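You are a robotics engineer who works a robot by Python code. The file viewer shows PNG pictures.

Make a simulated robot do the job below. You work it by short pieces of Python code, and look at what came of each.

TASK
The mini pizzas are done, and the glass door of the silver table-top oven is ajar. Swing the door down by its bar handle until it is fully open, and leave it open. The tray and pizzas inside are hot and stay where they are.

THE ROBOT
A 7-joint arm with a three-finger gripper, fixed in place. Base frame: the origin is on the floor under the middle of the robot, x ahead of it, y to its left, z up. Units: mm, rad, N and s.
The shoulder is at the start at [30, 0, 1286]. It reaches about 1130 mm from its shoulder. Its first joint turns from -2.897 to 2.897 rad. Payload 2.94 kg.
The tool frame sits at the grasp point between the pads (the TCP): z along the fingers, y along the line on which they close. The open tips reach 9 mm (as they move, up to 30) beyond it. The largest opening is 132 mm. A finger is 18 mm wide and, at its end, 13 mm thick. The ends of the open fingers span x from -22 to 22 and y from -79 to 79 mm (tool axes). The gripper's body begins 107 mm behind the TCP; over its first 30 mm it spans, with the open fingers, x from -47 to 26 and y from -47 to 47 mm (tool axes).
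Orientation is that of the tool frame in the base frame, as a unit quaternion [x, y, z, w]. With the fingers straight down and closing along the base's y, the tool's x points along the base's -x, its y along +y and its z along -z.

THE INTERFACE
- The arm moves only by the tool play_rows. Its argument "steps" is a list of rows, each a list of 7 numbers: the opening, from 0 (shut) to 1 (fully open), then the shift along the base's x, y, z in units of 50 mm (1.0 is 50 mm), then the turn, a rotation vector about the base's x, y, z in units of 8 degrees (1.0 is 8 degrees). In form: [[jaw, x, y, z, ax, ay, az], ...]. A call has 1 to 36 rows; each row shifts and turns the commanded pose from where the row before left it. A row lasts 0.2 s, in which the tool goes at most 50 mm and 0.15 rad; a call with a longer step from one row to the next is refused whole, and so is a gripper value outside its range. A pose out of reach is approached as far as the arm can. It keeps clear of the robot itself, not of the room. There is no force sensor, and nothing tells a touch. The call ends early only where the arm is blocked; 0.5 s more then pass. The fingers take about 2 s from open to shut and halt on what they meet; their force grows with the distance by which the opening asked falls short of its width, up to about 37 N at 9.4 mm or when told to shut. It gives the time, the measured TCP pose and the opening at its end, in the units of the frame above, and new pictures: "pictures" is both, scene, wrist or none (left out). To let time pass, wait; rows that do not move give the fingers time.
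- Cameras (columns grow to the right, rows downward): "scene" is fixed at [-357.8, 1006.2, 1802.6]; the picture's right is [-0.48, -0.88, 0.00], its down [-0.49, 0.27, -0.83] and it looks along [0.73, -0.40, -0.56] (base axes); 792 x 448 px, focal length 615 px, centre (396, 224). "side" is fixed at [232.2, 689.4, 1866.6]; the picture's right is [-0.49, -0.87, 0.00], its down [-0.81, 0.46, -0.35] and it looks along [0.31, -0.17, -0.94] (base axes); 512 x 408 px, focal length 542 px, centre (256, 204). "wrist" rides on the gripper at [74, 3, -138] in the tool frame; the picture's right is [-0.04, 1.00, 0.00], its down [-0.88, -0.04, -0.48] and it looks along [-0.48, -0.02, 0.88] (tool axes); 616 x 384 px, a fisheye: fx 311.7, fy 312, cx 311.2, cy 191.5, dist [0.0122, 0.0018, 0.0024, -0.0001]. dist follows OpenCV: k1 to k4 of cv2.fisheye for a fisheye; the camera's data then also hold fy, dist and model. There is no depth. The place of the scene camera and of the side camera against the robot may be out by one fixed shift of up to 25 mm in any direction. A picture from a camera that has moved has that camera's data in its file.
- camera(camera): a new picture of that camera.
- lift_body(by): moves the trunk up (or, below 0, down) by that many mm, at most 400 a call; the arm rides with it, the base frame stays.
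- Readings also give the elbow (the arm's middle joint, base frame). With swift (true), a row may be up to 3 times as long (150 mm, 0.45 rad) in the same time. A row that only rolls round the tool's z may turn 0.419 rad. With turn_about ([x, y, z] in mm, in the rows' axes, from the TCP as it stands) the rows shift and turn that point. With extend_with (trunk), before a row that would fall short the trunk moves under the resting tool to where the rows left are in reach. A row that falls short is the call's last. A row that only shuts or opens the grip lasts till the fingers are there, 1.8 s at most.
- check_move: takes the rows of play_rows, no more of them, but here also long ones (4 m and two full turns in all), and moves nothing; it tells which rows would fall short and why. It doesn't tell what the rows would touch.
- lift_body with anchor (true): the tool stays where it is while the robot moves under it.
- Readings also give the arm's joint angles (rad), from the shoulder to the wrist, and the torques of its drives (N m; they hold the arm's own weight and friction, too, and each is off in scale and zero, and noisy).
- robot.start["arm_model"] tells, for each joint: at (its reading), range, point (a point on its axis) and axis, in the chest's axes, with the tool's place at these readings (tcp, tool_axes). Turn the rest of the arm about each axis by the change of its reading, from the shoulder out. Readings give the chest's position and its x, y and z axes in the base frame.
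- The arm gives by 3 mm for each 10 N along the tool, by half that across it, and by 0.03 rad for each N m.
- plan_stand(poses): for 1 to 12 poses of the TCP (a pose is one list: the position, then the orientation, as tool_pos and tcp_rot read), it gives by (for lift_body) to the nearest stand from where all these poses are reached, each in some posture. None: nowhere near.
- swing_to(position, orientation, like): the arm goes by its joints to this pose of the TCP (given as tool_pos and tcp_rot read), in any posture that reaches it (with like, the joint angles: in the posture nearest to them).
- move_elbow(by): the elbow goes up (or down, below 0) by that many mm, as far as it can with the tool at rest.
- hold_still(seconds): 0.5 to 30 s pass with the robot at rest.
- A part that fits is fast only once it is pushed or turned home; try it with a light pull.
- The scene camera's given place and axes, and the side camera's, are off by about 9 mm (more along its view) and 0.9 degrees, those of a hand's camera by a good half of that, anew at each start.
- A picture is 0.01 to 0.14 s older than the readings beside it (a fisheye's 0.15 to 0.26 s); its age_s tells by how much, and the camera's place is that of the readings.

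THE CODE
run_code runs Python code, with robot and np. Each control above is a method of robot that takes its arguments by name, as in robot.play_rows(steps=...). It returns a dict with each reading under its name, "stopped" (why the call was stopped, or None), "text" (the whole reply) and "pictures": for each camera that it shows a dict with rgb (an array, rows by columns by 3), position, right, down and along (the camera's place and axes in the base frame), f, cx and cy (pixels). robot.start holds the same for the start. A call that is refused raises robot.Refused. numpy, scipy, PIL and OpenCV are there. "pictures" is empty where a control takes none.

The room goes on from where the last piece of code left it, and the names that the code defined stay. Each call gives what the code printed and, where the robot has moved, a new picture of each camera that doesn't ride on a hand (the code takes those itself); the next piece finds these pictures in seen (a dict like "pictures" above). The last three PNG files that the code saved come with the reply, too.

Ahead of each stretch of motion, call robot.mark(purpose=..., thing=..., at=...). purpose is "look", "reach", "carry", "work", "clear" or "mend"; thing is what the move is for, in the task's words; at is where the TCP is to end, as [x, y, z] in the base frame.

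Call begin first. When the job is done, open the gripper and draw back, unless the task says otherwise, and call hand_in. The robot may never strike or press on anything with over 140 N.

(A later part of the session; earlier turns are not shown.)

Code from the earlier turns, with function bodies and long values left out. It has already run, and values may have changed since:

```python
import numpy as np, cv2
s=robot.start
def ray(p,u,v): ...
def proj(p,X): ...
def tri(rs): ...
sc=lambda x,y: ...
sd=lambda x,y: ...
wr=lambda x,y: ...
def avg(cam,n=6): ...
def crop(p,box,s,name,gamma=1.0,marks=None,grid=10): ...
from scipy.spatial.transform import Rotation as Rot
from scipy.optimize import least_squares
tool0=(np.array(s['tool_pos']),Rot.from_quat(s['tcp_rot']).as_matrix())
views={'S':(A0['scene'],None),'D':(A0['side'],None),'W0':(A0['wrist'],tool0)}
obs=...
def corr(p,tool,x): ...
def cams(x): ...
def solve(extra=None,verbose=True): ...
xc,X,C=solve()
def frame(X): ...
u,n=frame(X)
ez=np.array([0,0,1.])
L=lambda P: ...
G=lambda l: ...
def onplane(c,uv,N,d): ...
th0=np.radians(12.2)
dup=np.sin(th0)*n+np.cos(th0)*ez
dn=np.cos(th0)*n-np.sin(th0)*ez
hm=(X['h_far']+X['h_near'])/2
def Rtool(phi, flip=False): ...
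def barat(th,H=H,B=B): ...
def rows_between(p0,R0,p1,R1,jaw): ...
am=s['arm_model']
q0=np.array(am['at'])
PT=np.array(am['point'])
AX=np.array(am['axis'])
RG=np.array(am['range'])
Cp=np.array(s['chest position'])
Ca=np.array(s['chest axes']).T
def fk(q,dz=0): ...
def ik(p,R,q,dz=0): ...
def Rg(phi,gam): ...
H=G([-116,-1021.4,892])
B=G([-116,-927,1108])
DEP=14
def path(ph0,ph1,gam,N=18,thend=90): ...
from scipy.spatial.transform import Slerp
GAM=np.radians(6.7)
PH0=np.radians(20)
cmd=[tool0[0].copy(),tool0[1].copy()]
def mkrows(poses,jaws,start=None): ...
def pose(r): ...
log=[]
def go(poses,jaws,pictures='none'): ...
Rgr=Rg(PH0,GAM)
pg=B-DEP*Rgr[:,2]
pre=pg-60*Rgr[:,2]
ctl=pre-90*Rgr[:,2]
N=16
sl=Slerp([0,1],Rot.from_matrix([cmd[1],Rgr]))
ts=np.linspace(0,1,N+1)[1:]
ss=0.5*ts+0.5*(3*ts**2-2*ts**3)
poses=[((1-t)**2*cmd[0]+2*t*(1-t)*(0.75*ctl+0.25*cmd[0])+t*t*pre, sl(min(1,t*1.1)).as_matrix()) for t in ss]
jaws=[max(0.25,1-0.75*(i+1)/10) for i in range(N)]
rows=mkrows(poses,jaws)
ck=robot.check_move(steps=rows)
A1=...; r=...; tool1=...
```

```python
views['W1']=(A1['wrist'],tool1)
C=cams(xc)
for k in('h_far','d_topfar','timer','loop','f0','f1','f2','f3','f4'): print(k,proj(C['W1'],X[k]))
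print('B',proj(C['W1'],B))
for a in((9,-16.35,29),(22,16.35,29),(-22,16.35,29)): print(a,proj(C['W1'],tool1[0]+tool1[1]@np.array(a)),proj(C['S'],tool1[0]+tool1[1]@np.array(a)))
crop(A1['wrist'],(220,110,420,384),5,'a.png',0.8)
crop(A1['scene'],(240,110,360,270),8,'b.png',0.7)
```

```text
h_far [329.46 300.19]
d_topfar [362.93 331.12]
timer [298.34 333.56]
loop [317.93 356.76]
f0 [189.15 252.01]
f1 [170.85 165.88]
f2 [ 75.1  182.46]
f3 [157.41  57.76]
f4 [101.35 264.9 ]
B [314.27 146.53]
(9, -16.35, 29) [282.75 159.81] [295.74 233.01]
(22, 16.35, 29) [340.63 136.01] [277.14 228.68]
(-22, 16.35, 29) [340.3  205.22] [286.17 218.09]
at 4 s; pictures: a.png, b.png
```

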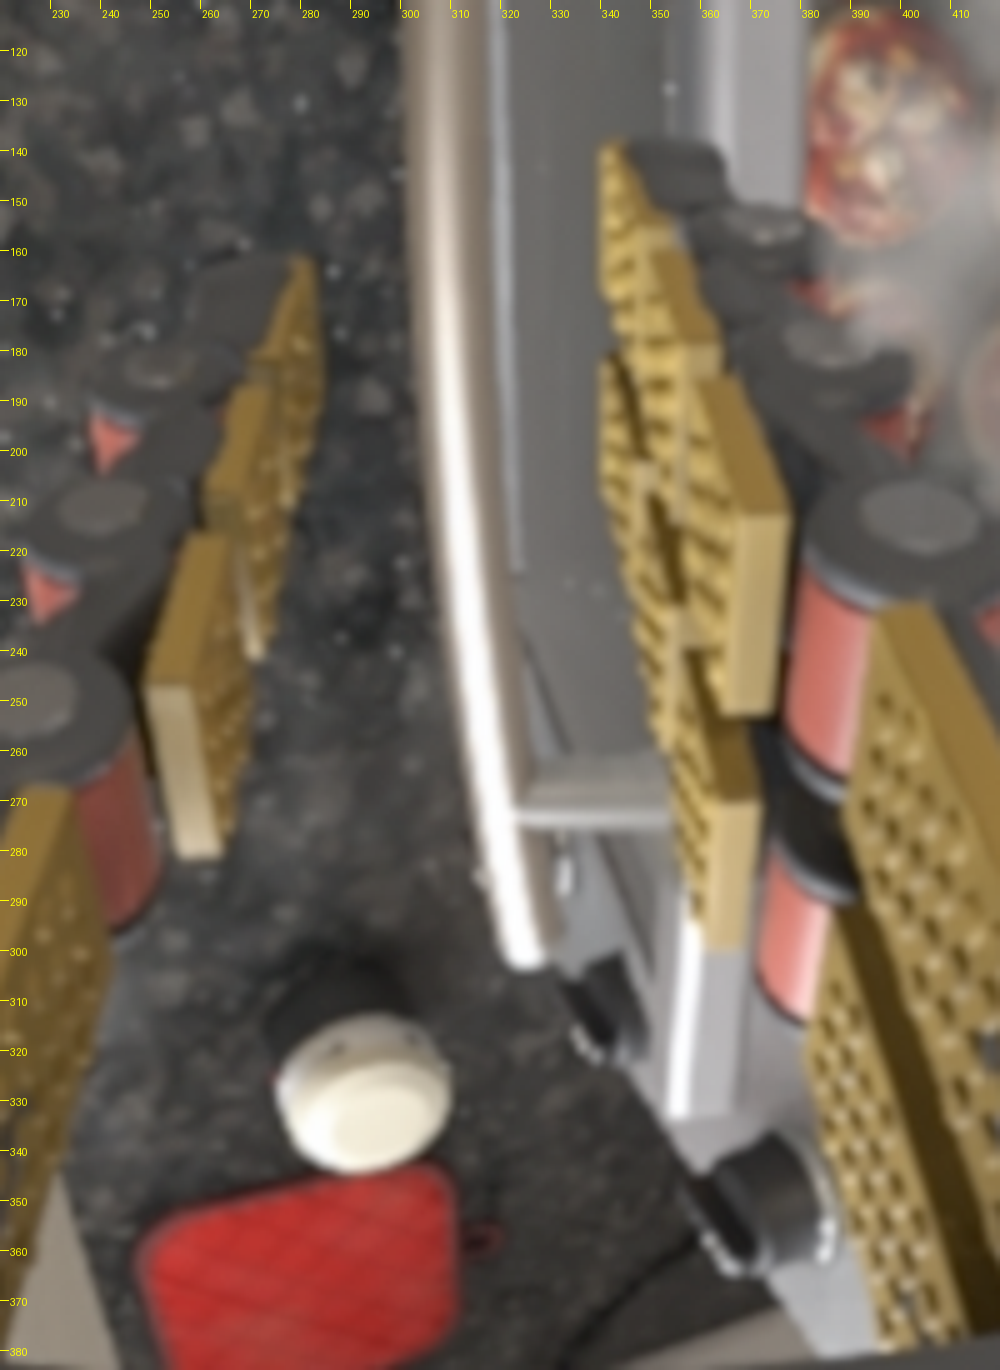

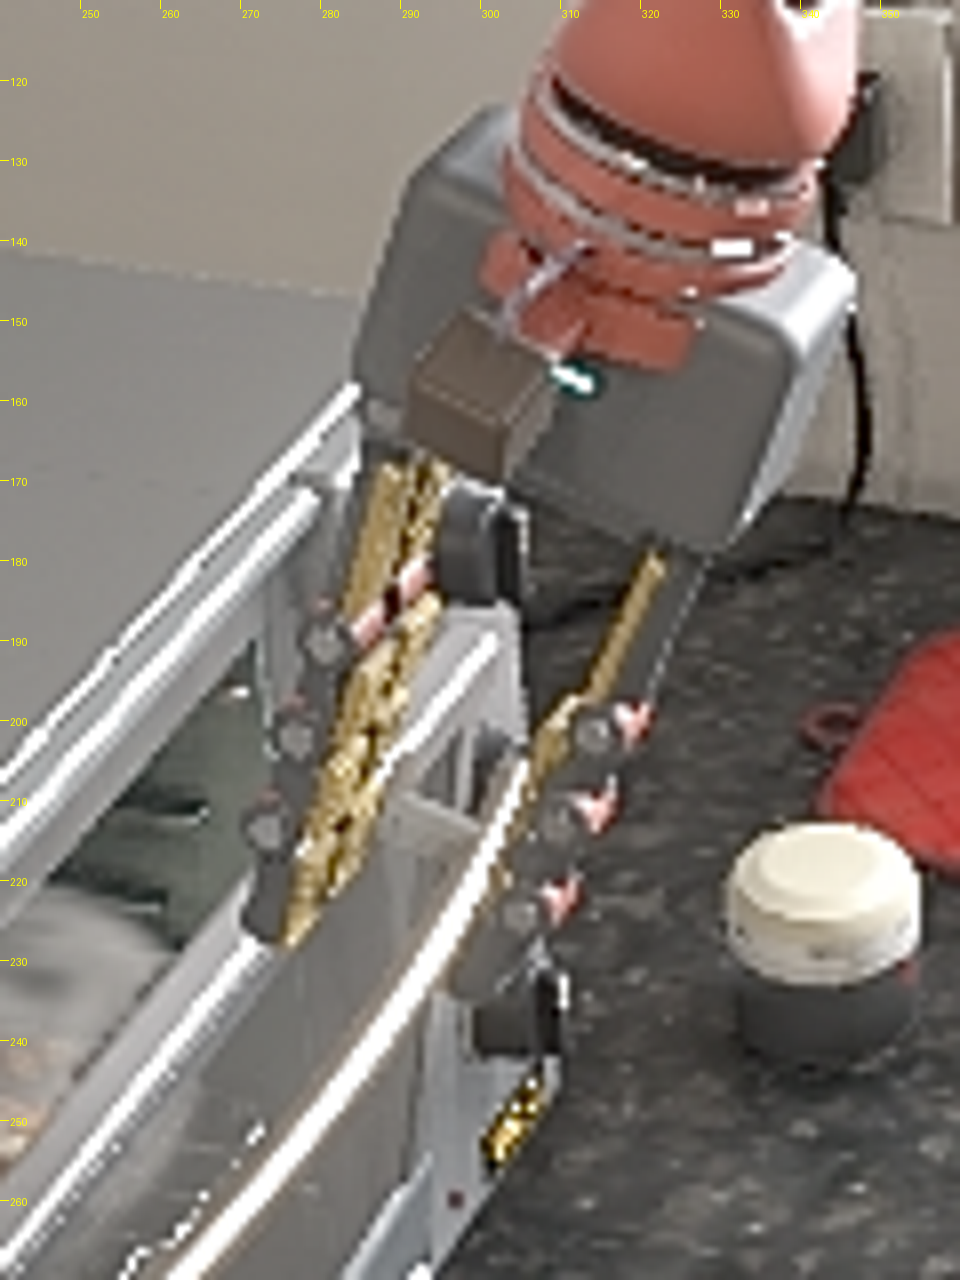

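```python
for k,uv in dict(h_far=(325.5,301),d_topfar=(359.5,333),timer=(294,334.5),loop=(315.8,357.5),f0=(186.5,253),f1=(169,166),f2=(73.5,183),f3=(155.7,58),f4=(100,266.3)).items(): obs[k]['W1']=uv
obs['k3']={'S':(273,213.8),'W1':(372.5,154.5)}
obs['k2']={'S':(277,202.4),'W1':(386.5,179)}
obs['k1']={'S':(280.5,190.2),'W1':(404,213)}
obs['s3']={'S':(305,224.2),'W1':(251.5,183.5)}
obs['s2']={'S':(310,212.8),'W1':(240,211.5)}
obs['s1']={'S':(314.5,201.6),'W1':(224.5,249.5)}
def extra(X,C):
    r=[]
    for a,b in(('k1','j1'),('k2','j2'),('k3','j3'),('s1','t1'),('s2','t2'),('s3','t3')):
        A=tool1[1].T@(X[a]-tool1[0]);Bq=tool0[1].T@(X[b]-tool0[0])
        r+=[(A[0]-Bq[0])/1.,(A[1]-(Bq[1]-np.sign(Bq[1])*49.55))/1.]
    return r
xc,X,C=solve(extra)
for k in('k1','k2','k3','s1','s2','s3'): print(k,tool1[1].T@(X[k]-tool1[0]))
u,n=frame(X); print(np.degrees(np.arctan2(u[1],u[0])))
for k in('h_near','h_far','d_topnear','d_topfar','d_botnear','d_botfar','o_topfar','panel_tl','led','ccorner'): print(k,L(X[k]))
un=X['d_botnear']@u
pin=onplane(C['S'],(204.3,389.2),u,un);print('pin',L(pin))
dup=np.sin(th0)*n+np.cos(th0)*ez; dn=np.cos(th0)*n-np.sin(th0)*ez
hm=(X['h_far']+X['h_near'])/2
bm=onplane(C['D'],(120.8,205.5),dup,hm@dup); print('D',L(bm))
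print('S',L(onplane(C['S'],(279,250.3),dup,hm@dup)))
for uv in((309.6,120),(310.2,146),(311.8,180)): 
    b=onplane(C['W1'],uv,dup,hm@dup); print('W',L(b),tool1[1].T@(b-tool1[0]))
for uv in((359,110),(380.5,110)): 
    b=onplane(C['W1'],uv,dup,X['d_topfar']@dup); print('door top',L(b),tool1[1].T@(b-tool1[0]))
print('tool',L(tool1[0]),L(cmd[0]))
```

```text
res panel_tl W0 [-2.63  0.07]
  known W0 [0.31 0.25]
  known W0 [-0.03  1.  ]
  known W0 [-1.46 -0.74]
  known W0 [ 0.19 -0.94]
  known W0 [ 0.54 -0.83]
  known W0 [0.81 0.62]
  known S [-1.25 -0.5 ]
  known S [-1.09 -0.07]
cost 20.592354020000258
[ 1.91 13.28  1.22] [-0.07  0.54 -0.77]
[-7.78  9.29 -9.52] [0.37 0.08 0.18]
[ 1.74 -0.88  4.16] [-0.01  0.33 -0.2 ]
h_near [ 476.81  847.68 1111.53]
h_far [ 674.32  643.37 1111.51]
d_topnear [ 463.94  907.   1115.53]
d_topfar [ 738.66  629.93 1115.32]
d_botnear [488.79 934.25 883.26]
d_botfar [767.75 657.47 883.37]
o_topfar [ 841.65  583.56 1151.81]
panel_tl [ 768.98  655.16 1151.97]
timer [860.22 477.98 918.61]
led [783.39 639.53 894.33]
c1t [781.72 388.39 787.2 ]
c2t [716.59 453.38 787.17]
c1b [781.7  388.46 617.83]
c2b [716.5  453.63 617.83]
ccorner [993.95 169.11 863.89]
loop [1017.51  402.21  861.08]
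f0 [887.49  68.31   0.16]
f1 [588.55 368.86   0.13]
f2 [269.04  49.67   0.04]
f3 [270.49 687.88   0.18]
f4 [ 564.13 -248.12    0.01]
j1 [ 192.39  540.68 1427.34]
j2 [ 192.48  540.4  1401.39]
j3 [ 192.76  539.54 1374.89]
t1 [ 205.    380.86 1427.5 ]
t2 [ 205.21  381.23 1401.18]
t3 [ 205.51  381.48 1374.95]
k3 [ 560.87  748.48 1190.37]
k2 [ 556.97  740.44 1215.64]
k1 [ 552.66  732.51 1239.98]
s3 [ 531.41  700.82 1169.5 ]
s2 [ 526.73  692.25 1194.15]
s1 [ 522.14  683.87 1217.83]
k1 [ 22.57  30.03 -51.79]
k2 [ 22.11  29.8  -25.84]
k3 [21.92 29.03  0.95]
s1 [  9.91 -30.2  -51.74]
s2 [  9.62 -29.73 -26.21]
s3 [  9.28 -29.41   0.3 ]
-45.20327831789286
h_near [-265.56 -935.62 1111.53]
h_far [  18.58 -931.82 1111.51]
d_topnear [-316.73 -968.28 1115.53]
d_topfar [  73.45 -968.   1115.32]
d_botnear [ -318.55 -1005.12   883.26]
d_botfar [   74.4  -1008.05   883.37]
o_topfar [  178.92 -1008.42  1151.81]
panel_tl [   76.91 -1007.3   1151.97]
led [   98.16 -1006.51   894.33]
ccorner [ 580.33 -824.47  863.89]
pin [ -318.55 -1015.71   895.43]
D [-126.81 -922.66 1109.13]
S [-137.19 -922.7  1109.14]
W [-141.77 -922.99 1109.2 ] [19.05 -1.11 76.53]
W [-123.2  -922.8  1109.16] [ 0.61 -1.43 74.32]
W [ -97.69 -923.15 1109.23] [-24.72  -1.27  71.37]
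door top [-147.17 -959.35 1113.45] [23.16 34.54 85.61]
door top [-146.92 -975.46 1116.93] [22.52 50.86 87.82]
tool [-113.85 -898.83 1178.9 ] [-112.98 -901.18 1177.06]
at 4 s; pictures: none, as the robot has not moved
```

```python
d=tool1[1]@np.array([0,-1.2,59.0]); p0=cmd[0].copy(); R0=cmd[1].copy()
poses=[(p0+d*f,R0) for f in(0.2,0.48,0.74,0.92,1.0)]+[(p0+d,R0)]
robot.mark(purpose='reach',thing='bar handle of the oven door',at=[float(a) for a in p0+d])
r=go(poses,[0.25]*5+[0.03])
A2={c:avg(c,4) for c in('scene','side','wrist')}; tool2=pose(r)
crop(A2['wrist'],(160,0,460,384),4,'a.png',0.8,grid=20)
crop(A2['scene'],(160,130,360,410),5,'b.png',0.7)
```

```text
clock: 7.2
tool_pos: [567.1, 732.2, 1122.9]
tcp_rot: [0.366, 0.913, 0.181, 0.013]
grip_width: 12.7
joint angles: [-0.916, 0.915, 0.248, 0.731, 0.093, 0.881, 1.634]
joint torques: [1.47, -39.3, -19.34, -17.5, -0.11, -0.87, -0.51]
elbow: [272.4, 317.5, 1468.9]
joints allow a turn about the tool's z of: [1.222, -4.538]
trunk travel left (down, up): [-350.0, 190.0]
chest position: [5.6, 7.9, 1285.2]
chest axes: [[1.0, 0.0, -0.0047], [0.0, 1.0, -0.0066], [0.0047, 0.0066, 1.0]]
stopped None err local [-0.09  1.85  1.28] rot [-0.13  0.05 -0.03]
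at 7 s; pictures: scene, side, a.png, b.png
```

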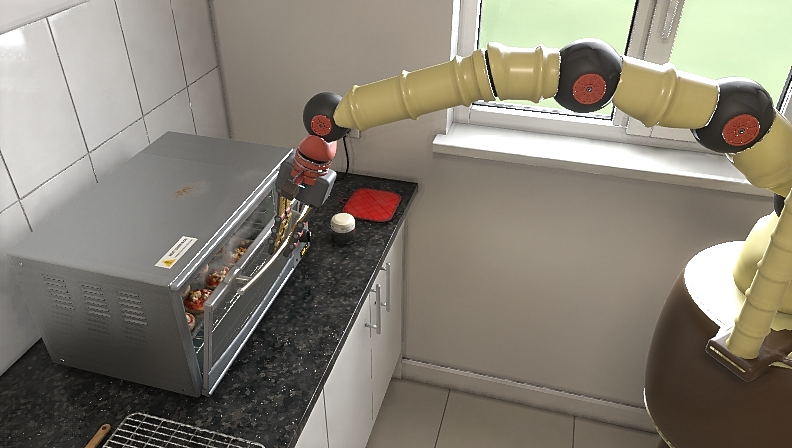

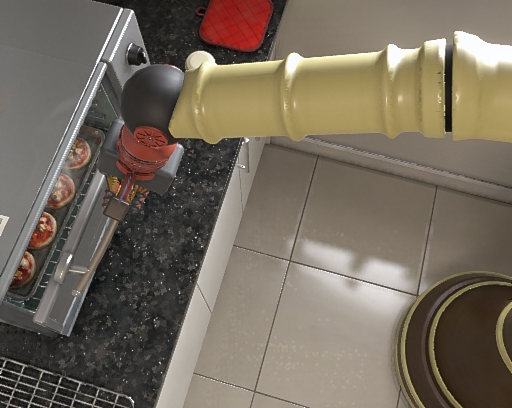

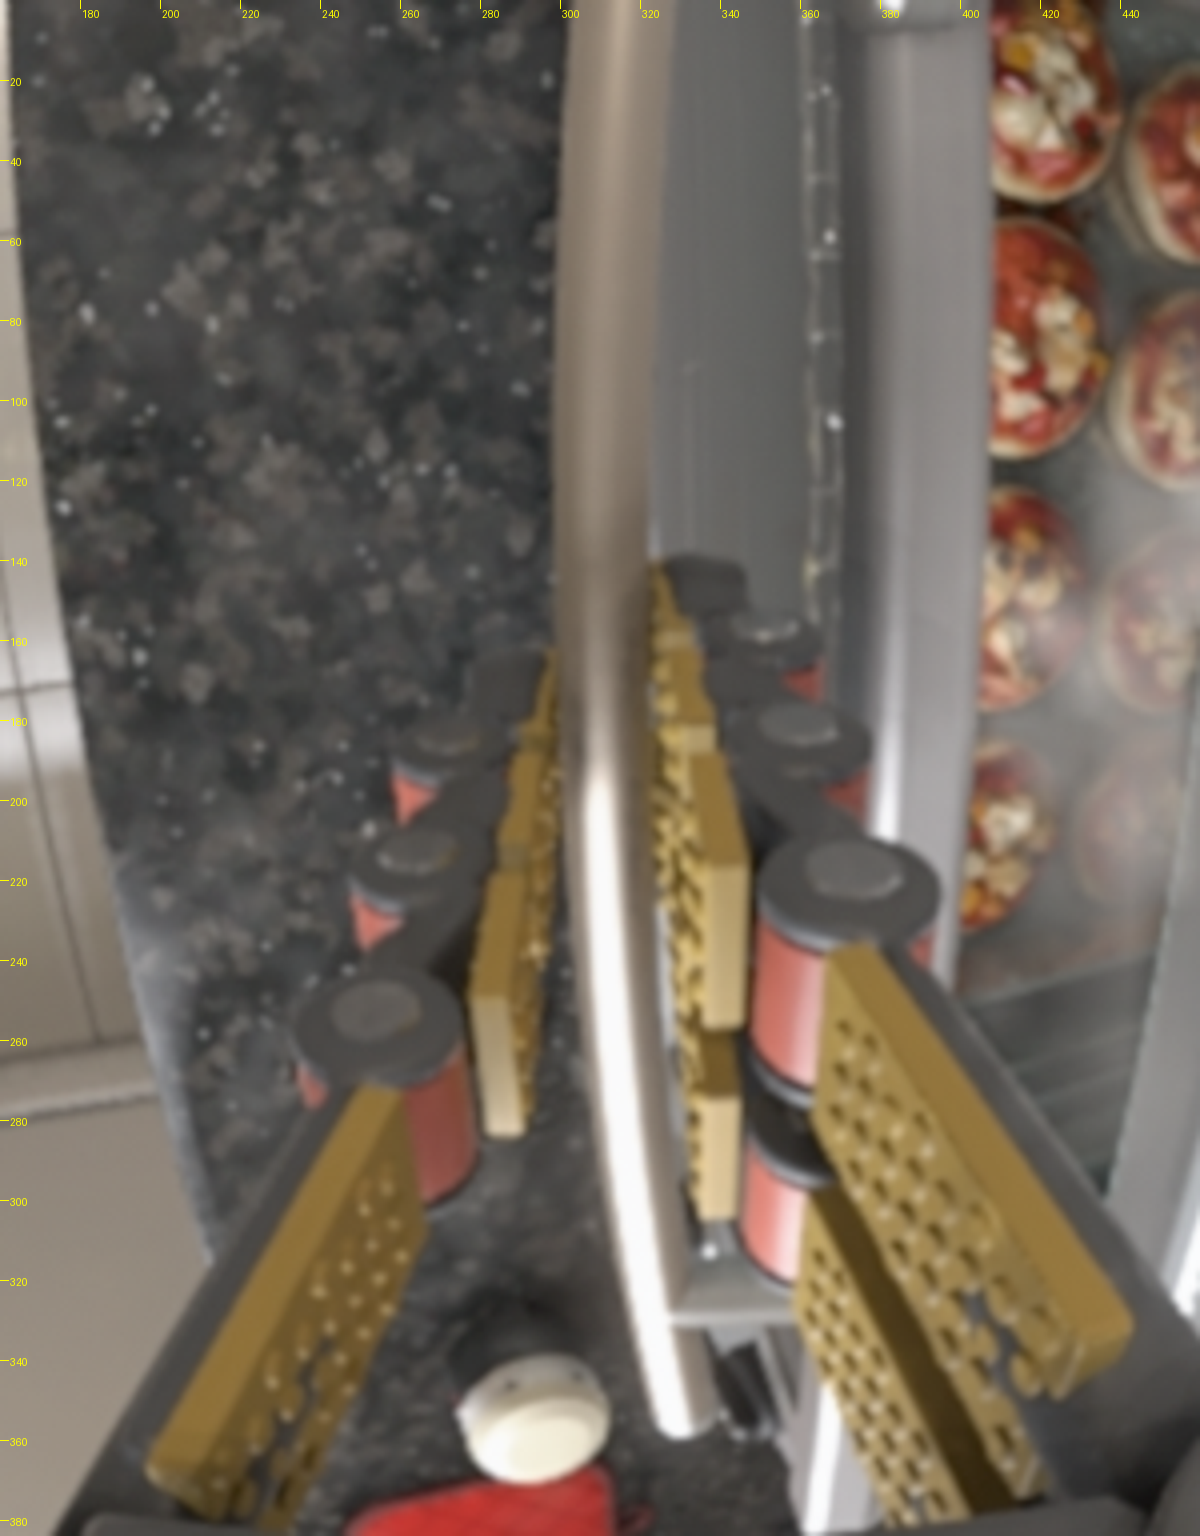

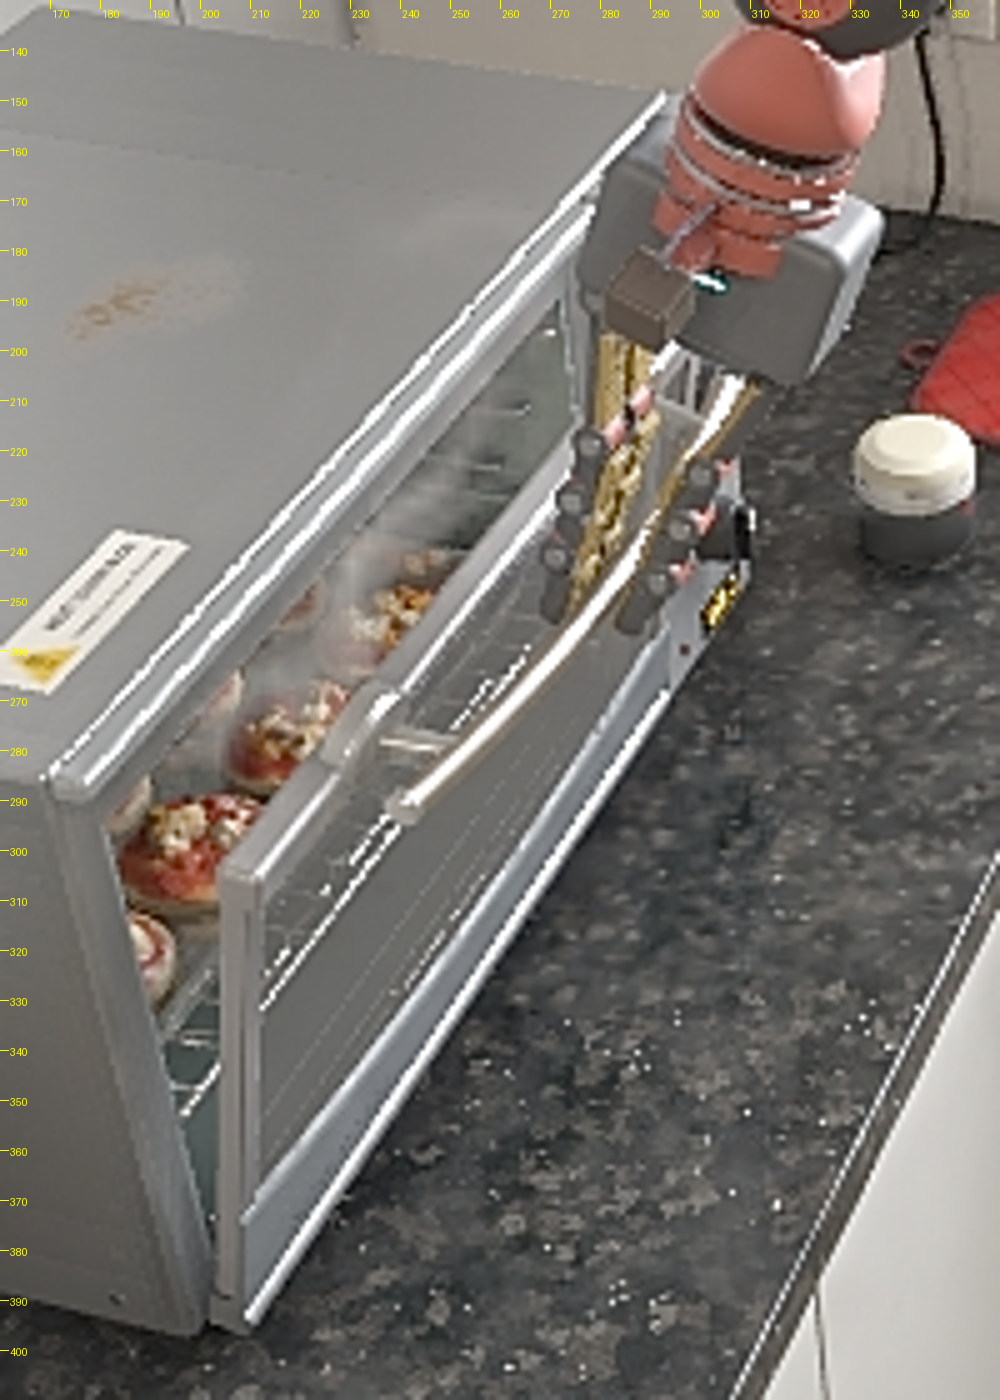

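```python
offs=tool2[0]-cmd[0]
Hm=G([-123,-1016.0,895.4]); Hc=Hm-offs
axis=np.cross(ez,n)
pG,RG_=cmd[0].copy(),cmd[1].copy(); bG=pG+15*RG_[:,2]
KR=0.95
def arc(deg,dH=np.zeros(3)):
    a=np.radians(deg)-th0
    h=Hc+dH
    b=h+Rot.from_rotvec(axis*a).apply(bG-h)
    R=Rot.from_rotvec(axis*a*KR).as_matrix()@RG_
    return b-15*R[:,2],R
def ease(a,b,N,k=0.6):
    t=np.linspace(0,1,N+1)[1:]; return a+(b-a)*((1-k)*t+k*(3*t*t-2*t**3))
print(robot.check_move(steps=mkrows([arc(d) for d in np.linspace(12.2,91,29)[1:]],0.03))['text'])
poses=[arc(d) for d in ease(12.2,42,11)]
print(L(poses[-1][0]),L(arc(90)[0]))
robot.mark(purpose='work',thing='oven door, by its bar handle',at=[float(a) for a in arc(90)[0]])
r=go(poses,0.03)
A3={c:avg(c,4) for c in('scene','side','wrist')}; tool3=pose(r)
def doorpts(deg):
    a=np.radians(deg)-th0
    return {k:Hm+Rot.from_rotvec(axis*a).apply(X[k]-Hm) for k in('h_near','h_far','d_topnear','d_topfar','d_botnear','d_botfar')}
crop(A3['wrist'],(160,0,460,384),4,'a.png',0.8,grid=20)
crop(A3['scene'],(160,170,400,420),5,'b.png',0.7,marks=[proj(C['S'],v) for v in doorpts(42).values()]+[proj(C['S'],pin),(183.2,389.7)])
```

```text
every row is in reach
[-119.91 -820.28 1043.29] [-119.91 -774.74  847.73]
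clock: 9.8
tool_pos: [496.9, 659.6, 1043.6]
tcp_rot: [0.328, 0.85, 0.397, 0.108]
grip_width: 12.7
joint angles: [-0.963, 0.473, 0.717, 1.333, 0.091, -0.237, 1.604]
joint torques: [-2.11, -30.41, -17.85, -12.6, -0.11, -1.93, -0.19]
elbow: [216.0, 269.3, 1539.8]
joints allow a turn about the tool's z of: [1.396, -4.538]
trunk travel left (down, up): [-350.0, 190.0]
chest position: [6.3, 7.2, 1294.8]
chest axes: [[1.0, -0.0001, -0.0045], [0.0001, 1.0, -0.0058], [0.0045, 0.0058, 1.0]]
stopped None err local [1.96 2.92 0.31] rot [ 0.06  0.12 -0.34]
at 10 s; pictures: scene, side, a.png, b.png
```

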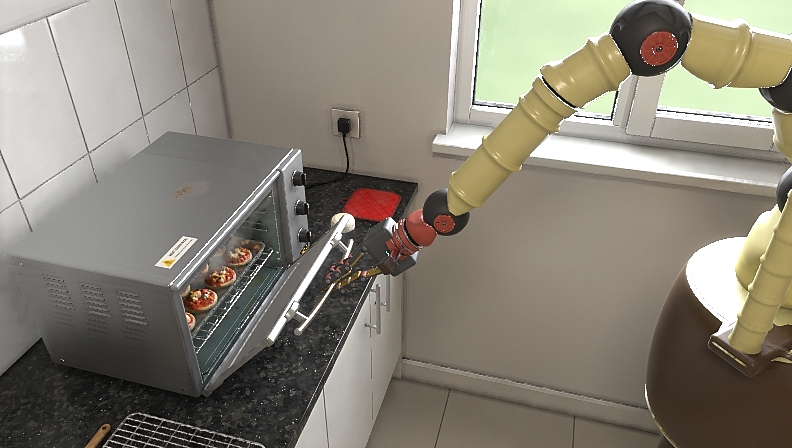

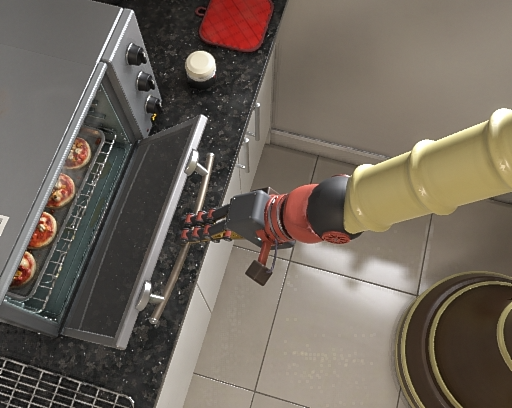

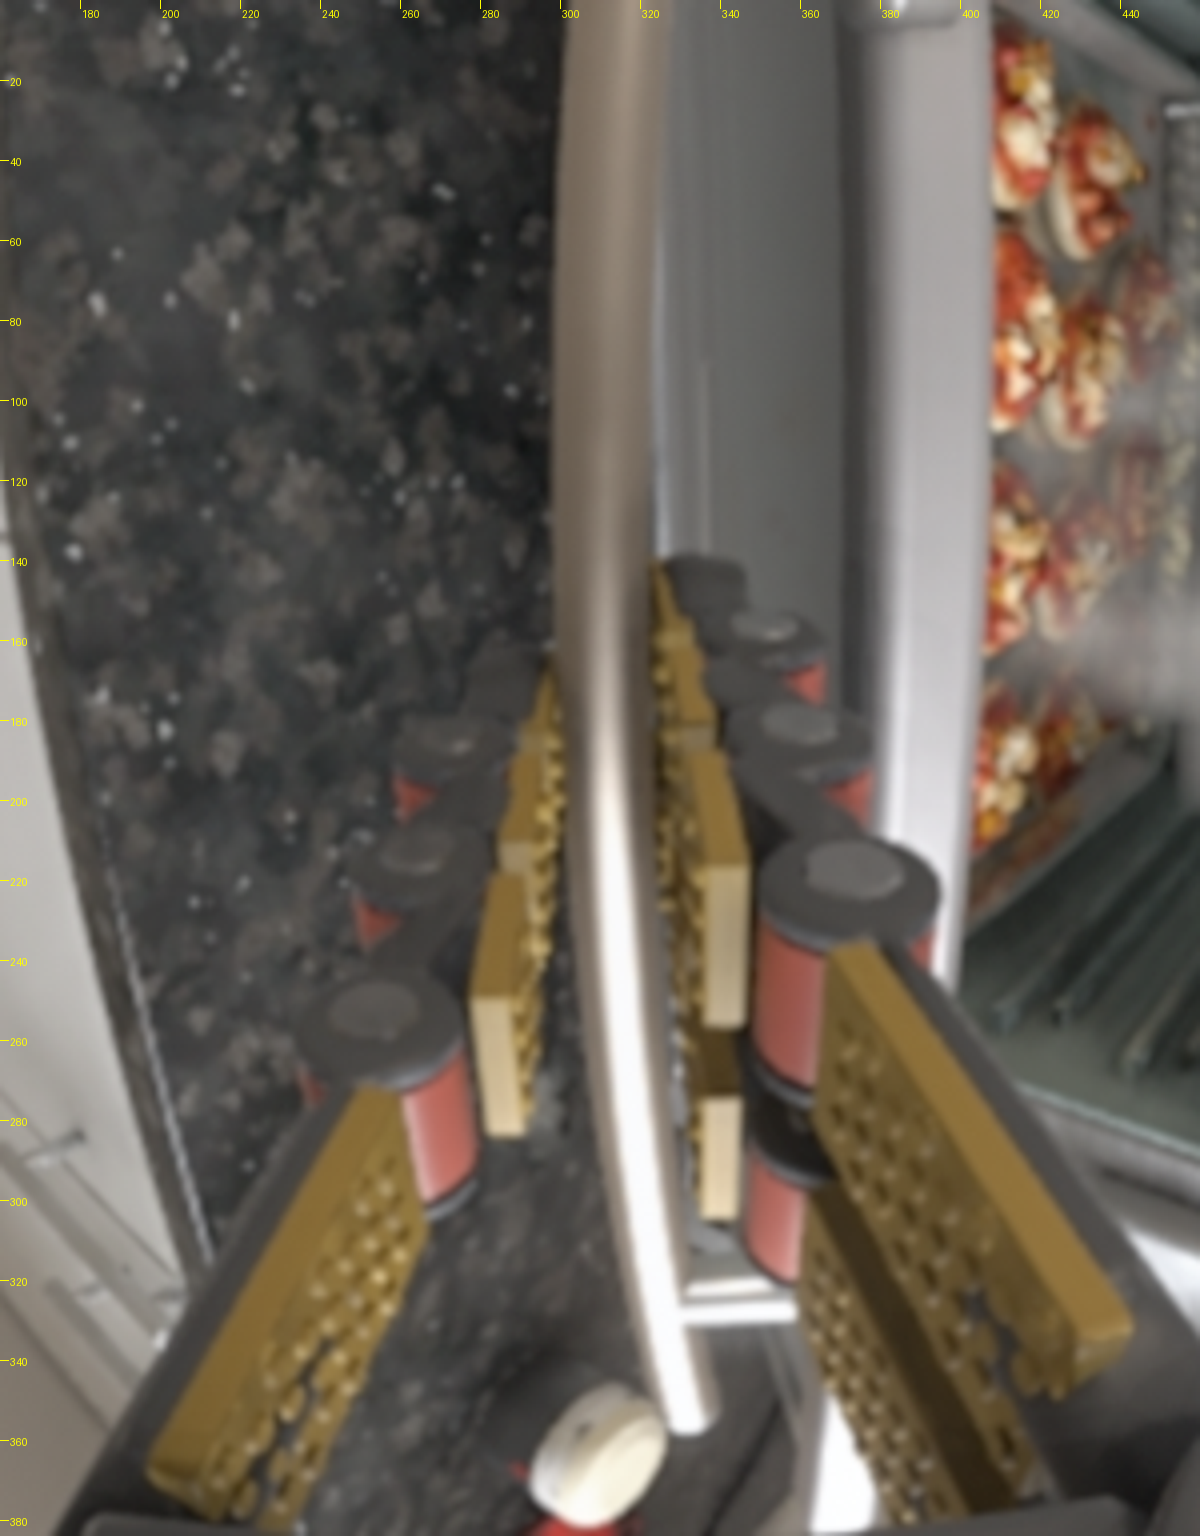

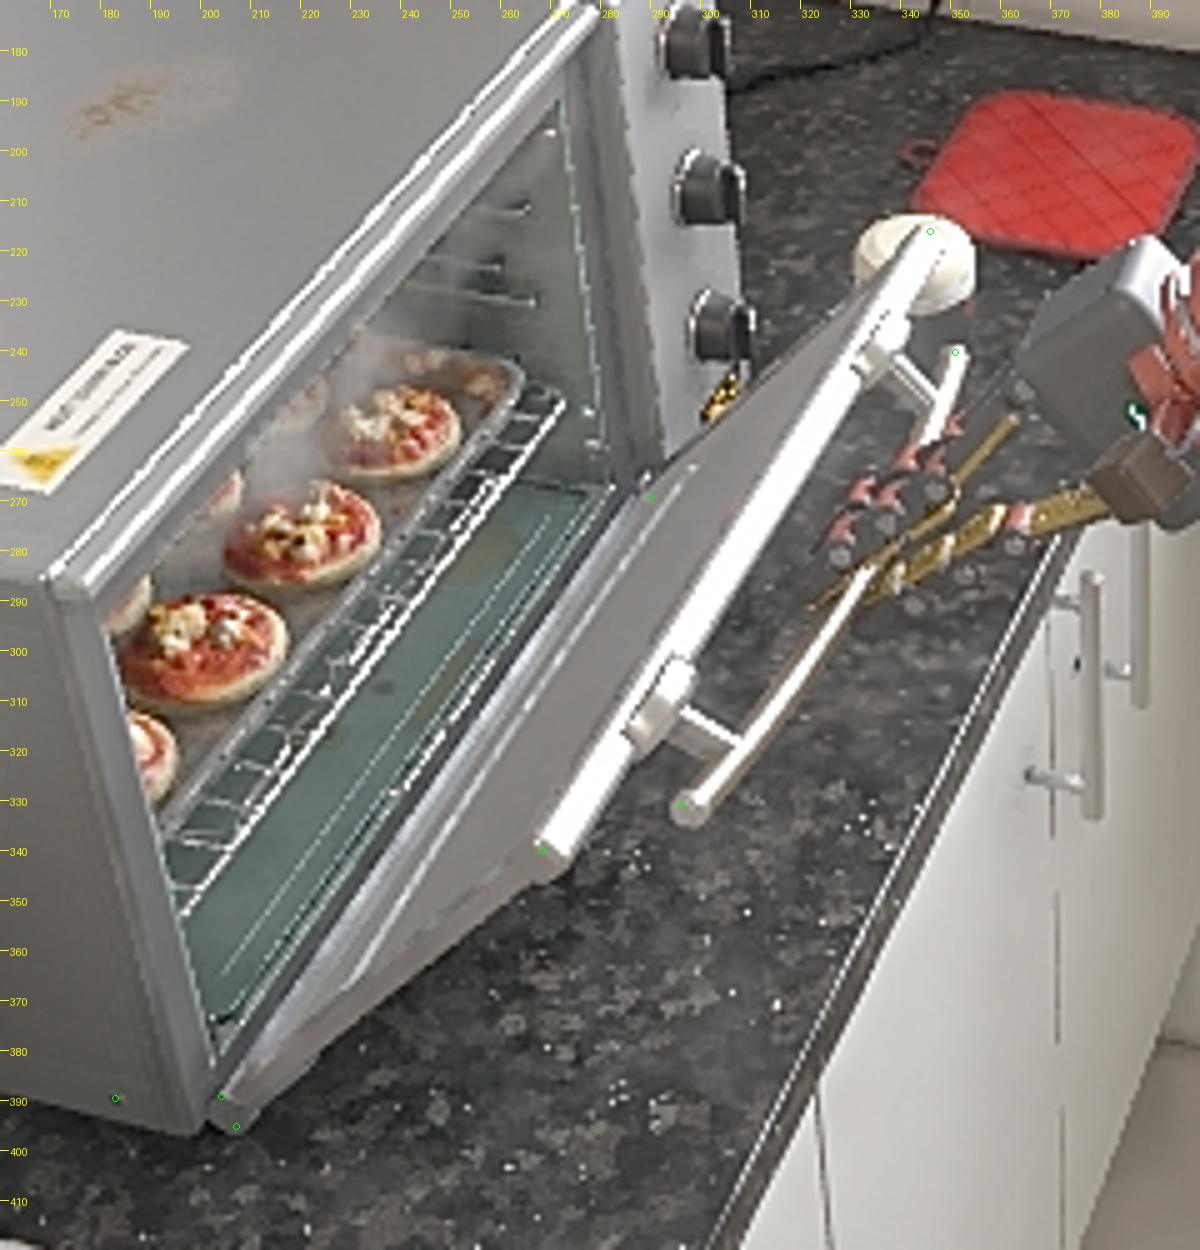

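```python
poses=[arc(d) for d in ease(42,80,14)]
robot.mark(purpose='work',thing='oven door, by its bar handle',at=[float(a) for a in arc(90)[0]])
r=go(poses,0.03)
A4={c:avg(c,4) for c in('scene','side','wrist')}; tool4=pose(r)
crop(A4['wrist'],(160,0,460,384),4,'a.png',0.8,grid=20)
crop(A4['scene'],(160,230,440,448),5,'b.png',0.7,marks=[proj(C['S'],v) for v in doorpts(80).values()]+[proj(C['S'],pin),(183.2,389.7)])
crop(A4['side'],(30,120,330,408),4,'c.png',0.7,marks=[proj(C['D'],v) for v in doorpts(80).values()])
```

```text
clock: 13.0
tool_pos: [458.2, 622.7, 890.6]
tcp_rot: [0.246, 0.697, 0.637, 0.219]
grip_width: 12.7
joint angles: [-1.007, 0.887, 1.005, 1.073, 0.11, -1.309, 1.56]
joint torques: [-2.11, -32.07, -14.42, -10.38, -0.58, -2.99, -0.42]
elbow: [228.4, 315.5, 1318.6]
joints allow a turn about the tool's z of: [1.396, -4.538]
trunk travel left (down, up): [-352.0, 188.0]
chest position: [4.5, 7.3, 1286.9]
chest axes: [[1.0, -0.0001, -0.0034], [0.0001, 1.0, -0.0046], [0.0034, 0.0046, 1.0]]
stopped None err local [0.88 6.47 0.08] rot [ 0.3  -0.07 -0.08]
at 13 s; pictures: scene, side, a.png, b.png, c.png
```

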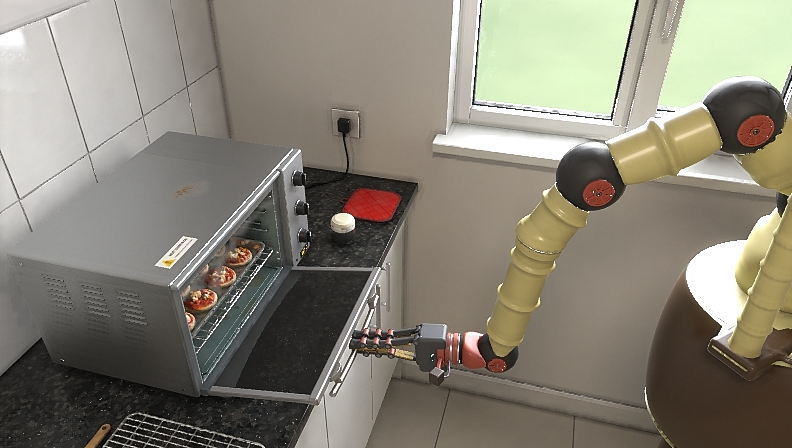

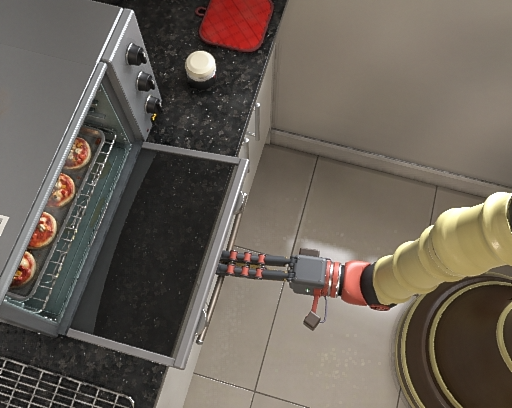

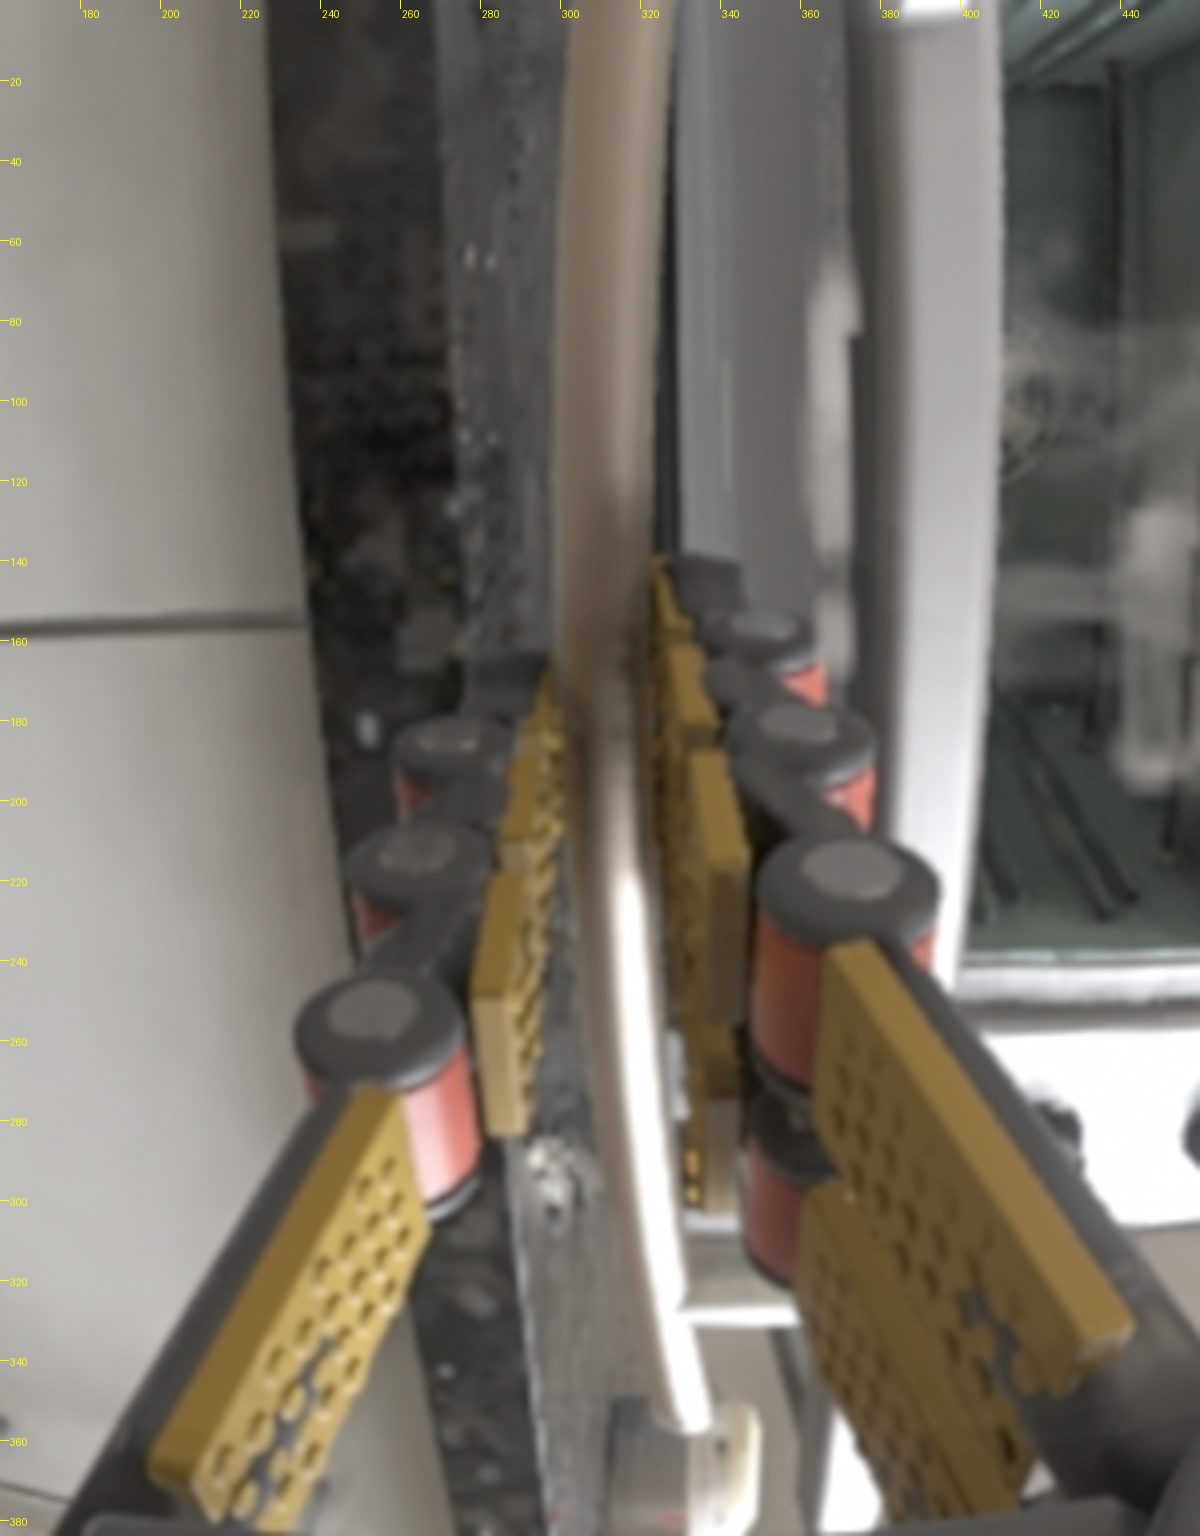

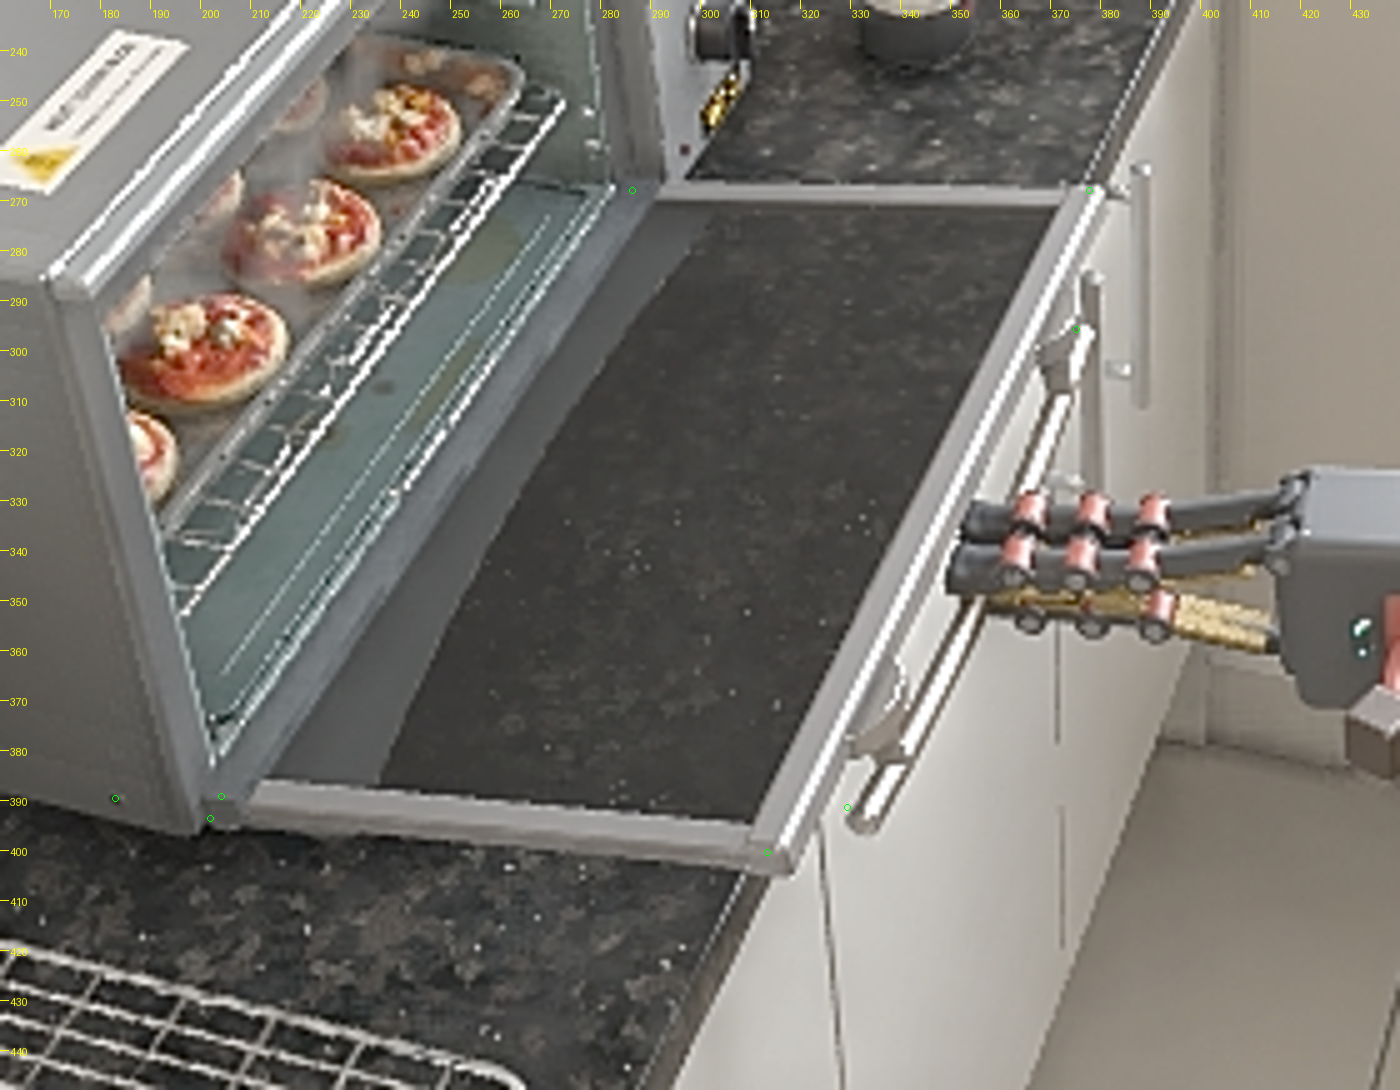

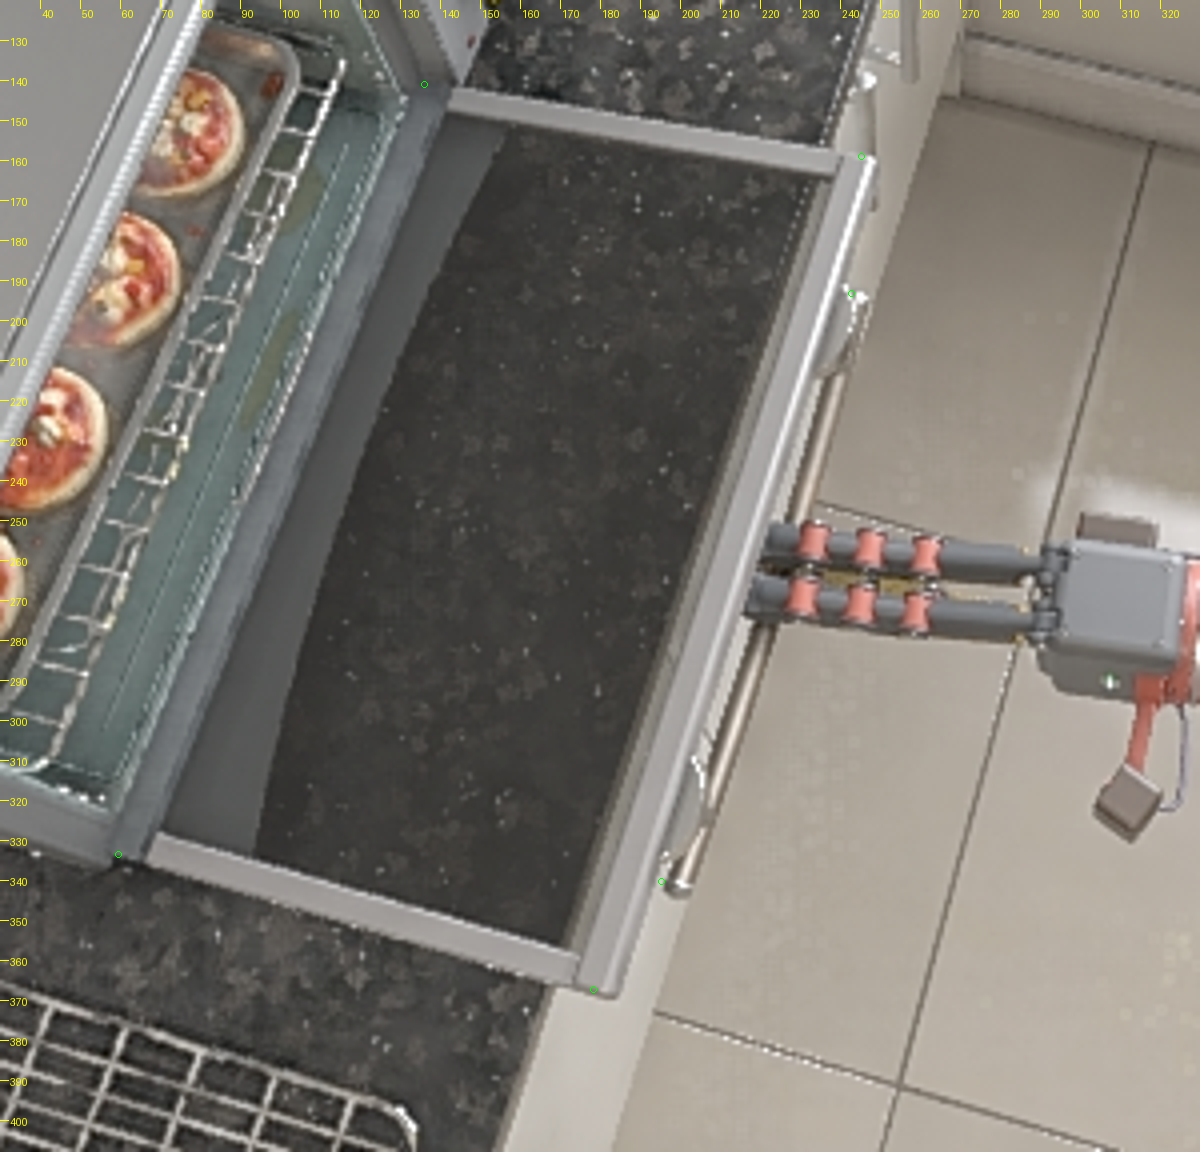

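```python
def railangle(S0,S1,D0=None,D1=None):
    a=onplane(C['S'],S0,u,-301.);b=onplane(C['S'],S1,u,-301.)
    print(L(a),L(b),np.degrees(np.arctan2((b-a)@n,(b-a)[2])))
    if D0:
        a,e=tri([ray(C['S'],*S0),ray(C['D'],*D0)]);b,e2=tri([ray(C['S'],*S1),ray(C['D'],*D1)])
        print(L(a),L(b),e,e2,np.degrees(np.arctan2((b-a)@n,(b-a)[2])))
railangle((212.4,386.2),(310.4,394.6),(70,328.2),(174.5,359.5))
# same edge at the start, for the zero
railangle((212,365),(212.3,310))
hn,e=tri([ray(C['S'],332.4,394.2),ray(C['D'],199.8,341.8)]); print(L(hn),e,L(doorpts(80)['h_near']))
for r in log: print(r['joint angles'],r['joint torques'])
crop(A4['scene'],(180,360,340,420),9,'a.png',0.8)
```

```text
[ -301.   -1010.4    885.93] [-301.   -807.09  927.53] 78.43506461857586
[ -305.43 -1005.85   892.03] [-306.54 -804.27  934.74] [0.8492712871839132, 0.849271287184006] [0.007386609629328644, 0.007386609629419769] 78.03689256307075
[ -301.   -1000.2    946.88] [-301.   -973.83 1089.26] 10.492914799916663
[-265.64 -778.91  897.39] [0.9853782322395621, 0.9853782322396403] [-265.56 -785.52  902.64]
[-0.911, 0.799, 0.258, 0.803, 0.093, 0.913, 1.628] [-0.33, -36.91, -18.95, -17.78, -0.03, -1.05, -0.28]
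[-0.916, 0.915, 0.248, 0.731, 0.093, 0.881, 1.634] [1.47, -39.3, -19.34, -17.5, -0.11, -0.87, -0.51]
[-0.963, 0.473, 0.717, 1.333, 0.091, -0.237, 1.604] [-2.11, -30.41, -17.85, -12.6, -0.11, -1.93, -0.19]
[-1.007, 0.887, 1.005, 1.073, 0.11, -1.309, 1.56] [-2.11, -32.07, -14.42, -10.38, -0.58, -2.99, -0.42]
at 13 s; pictures: a.png
```

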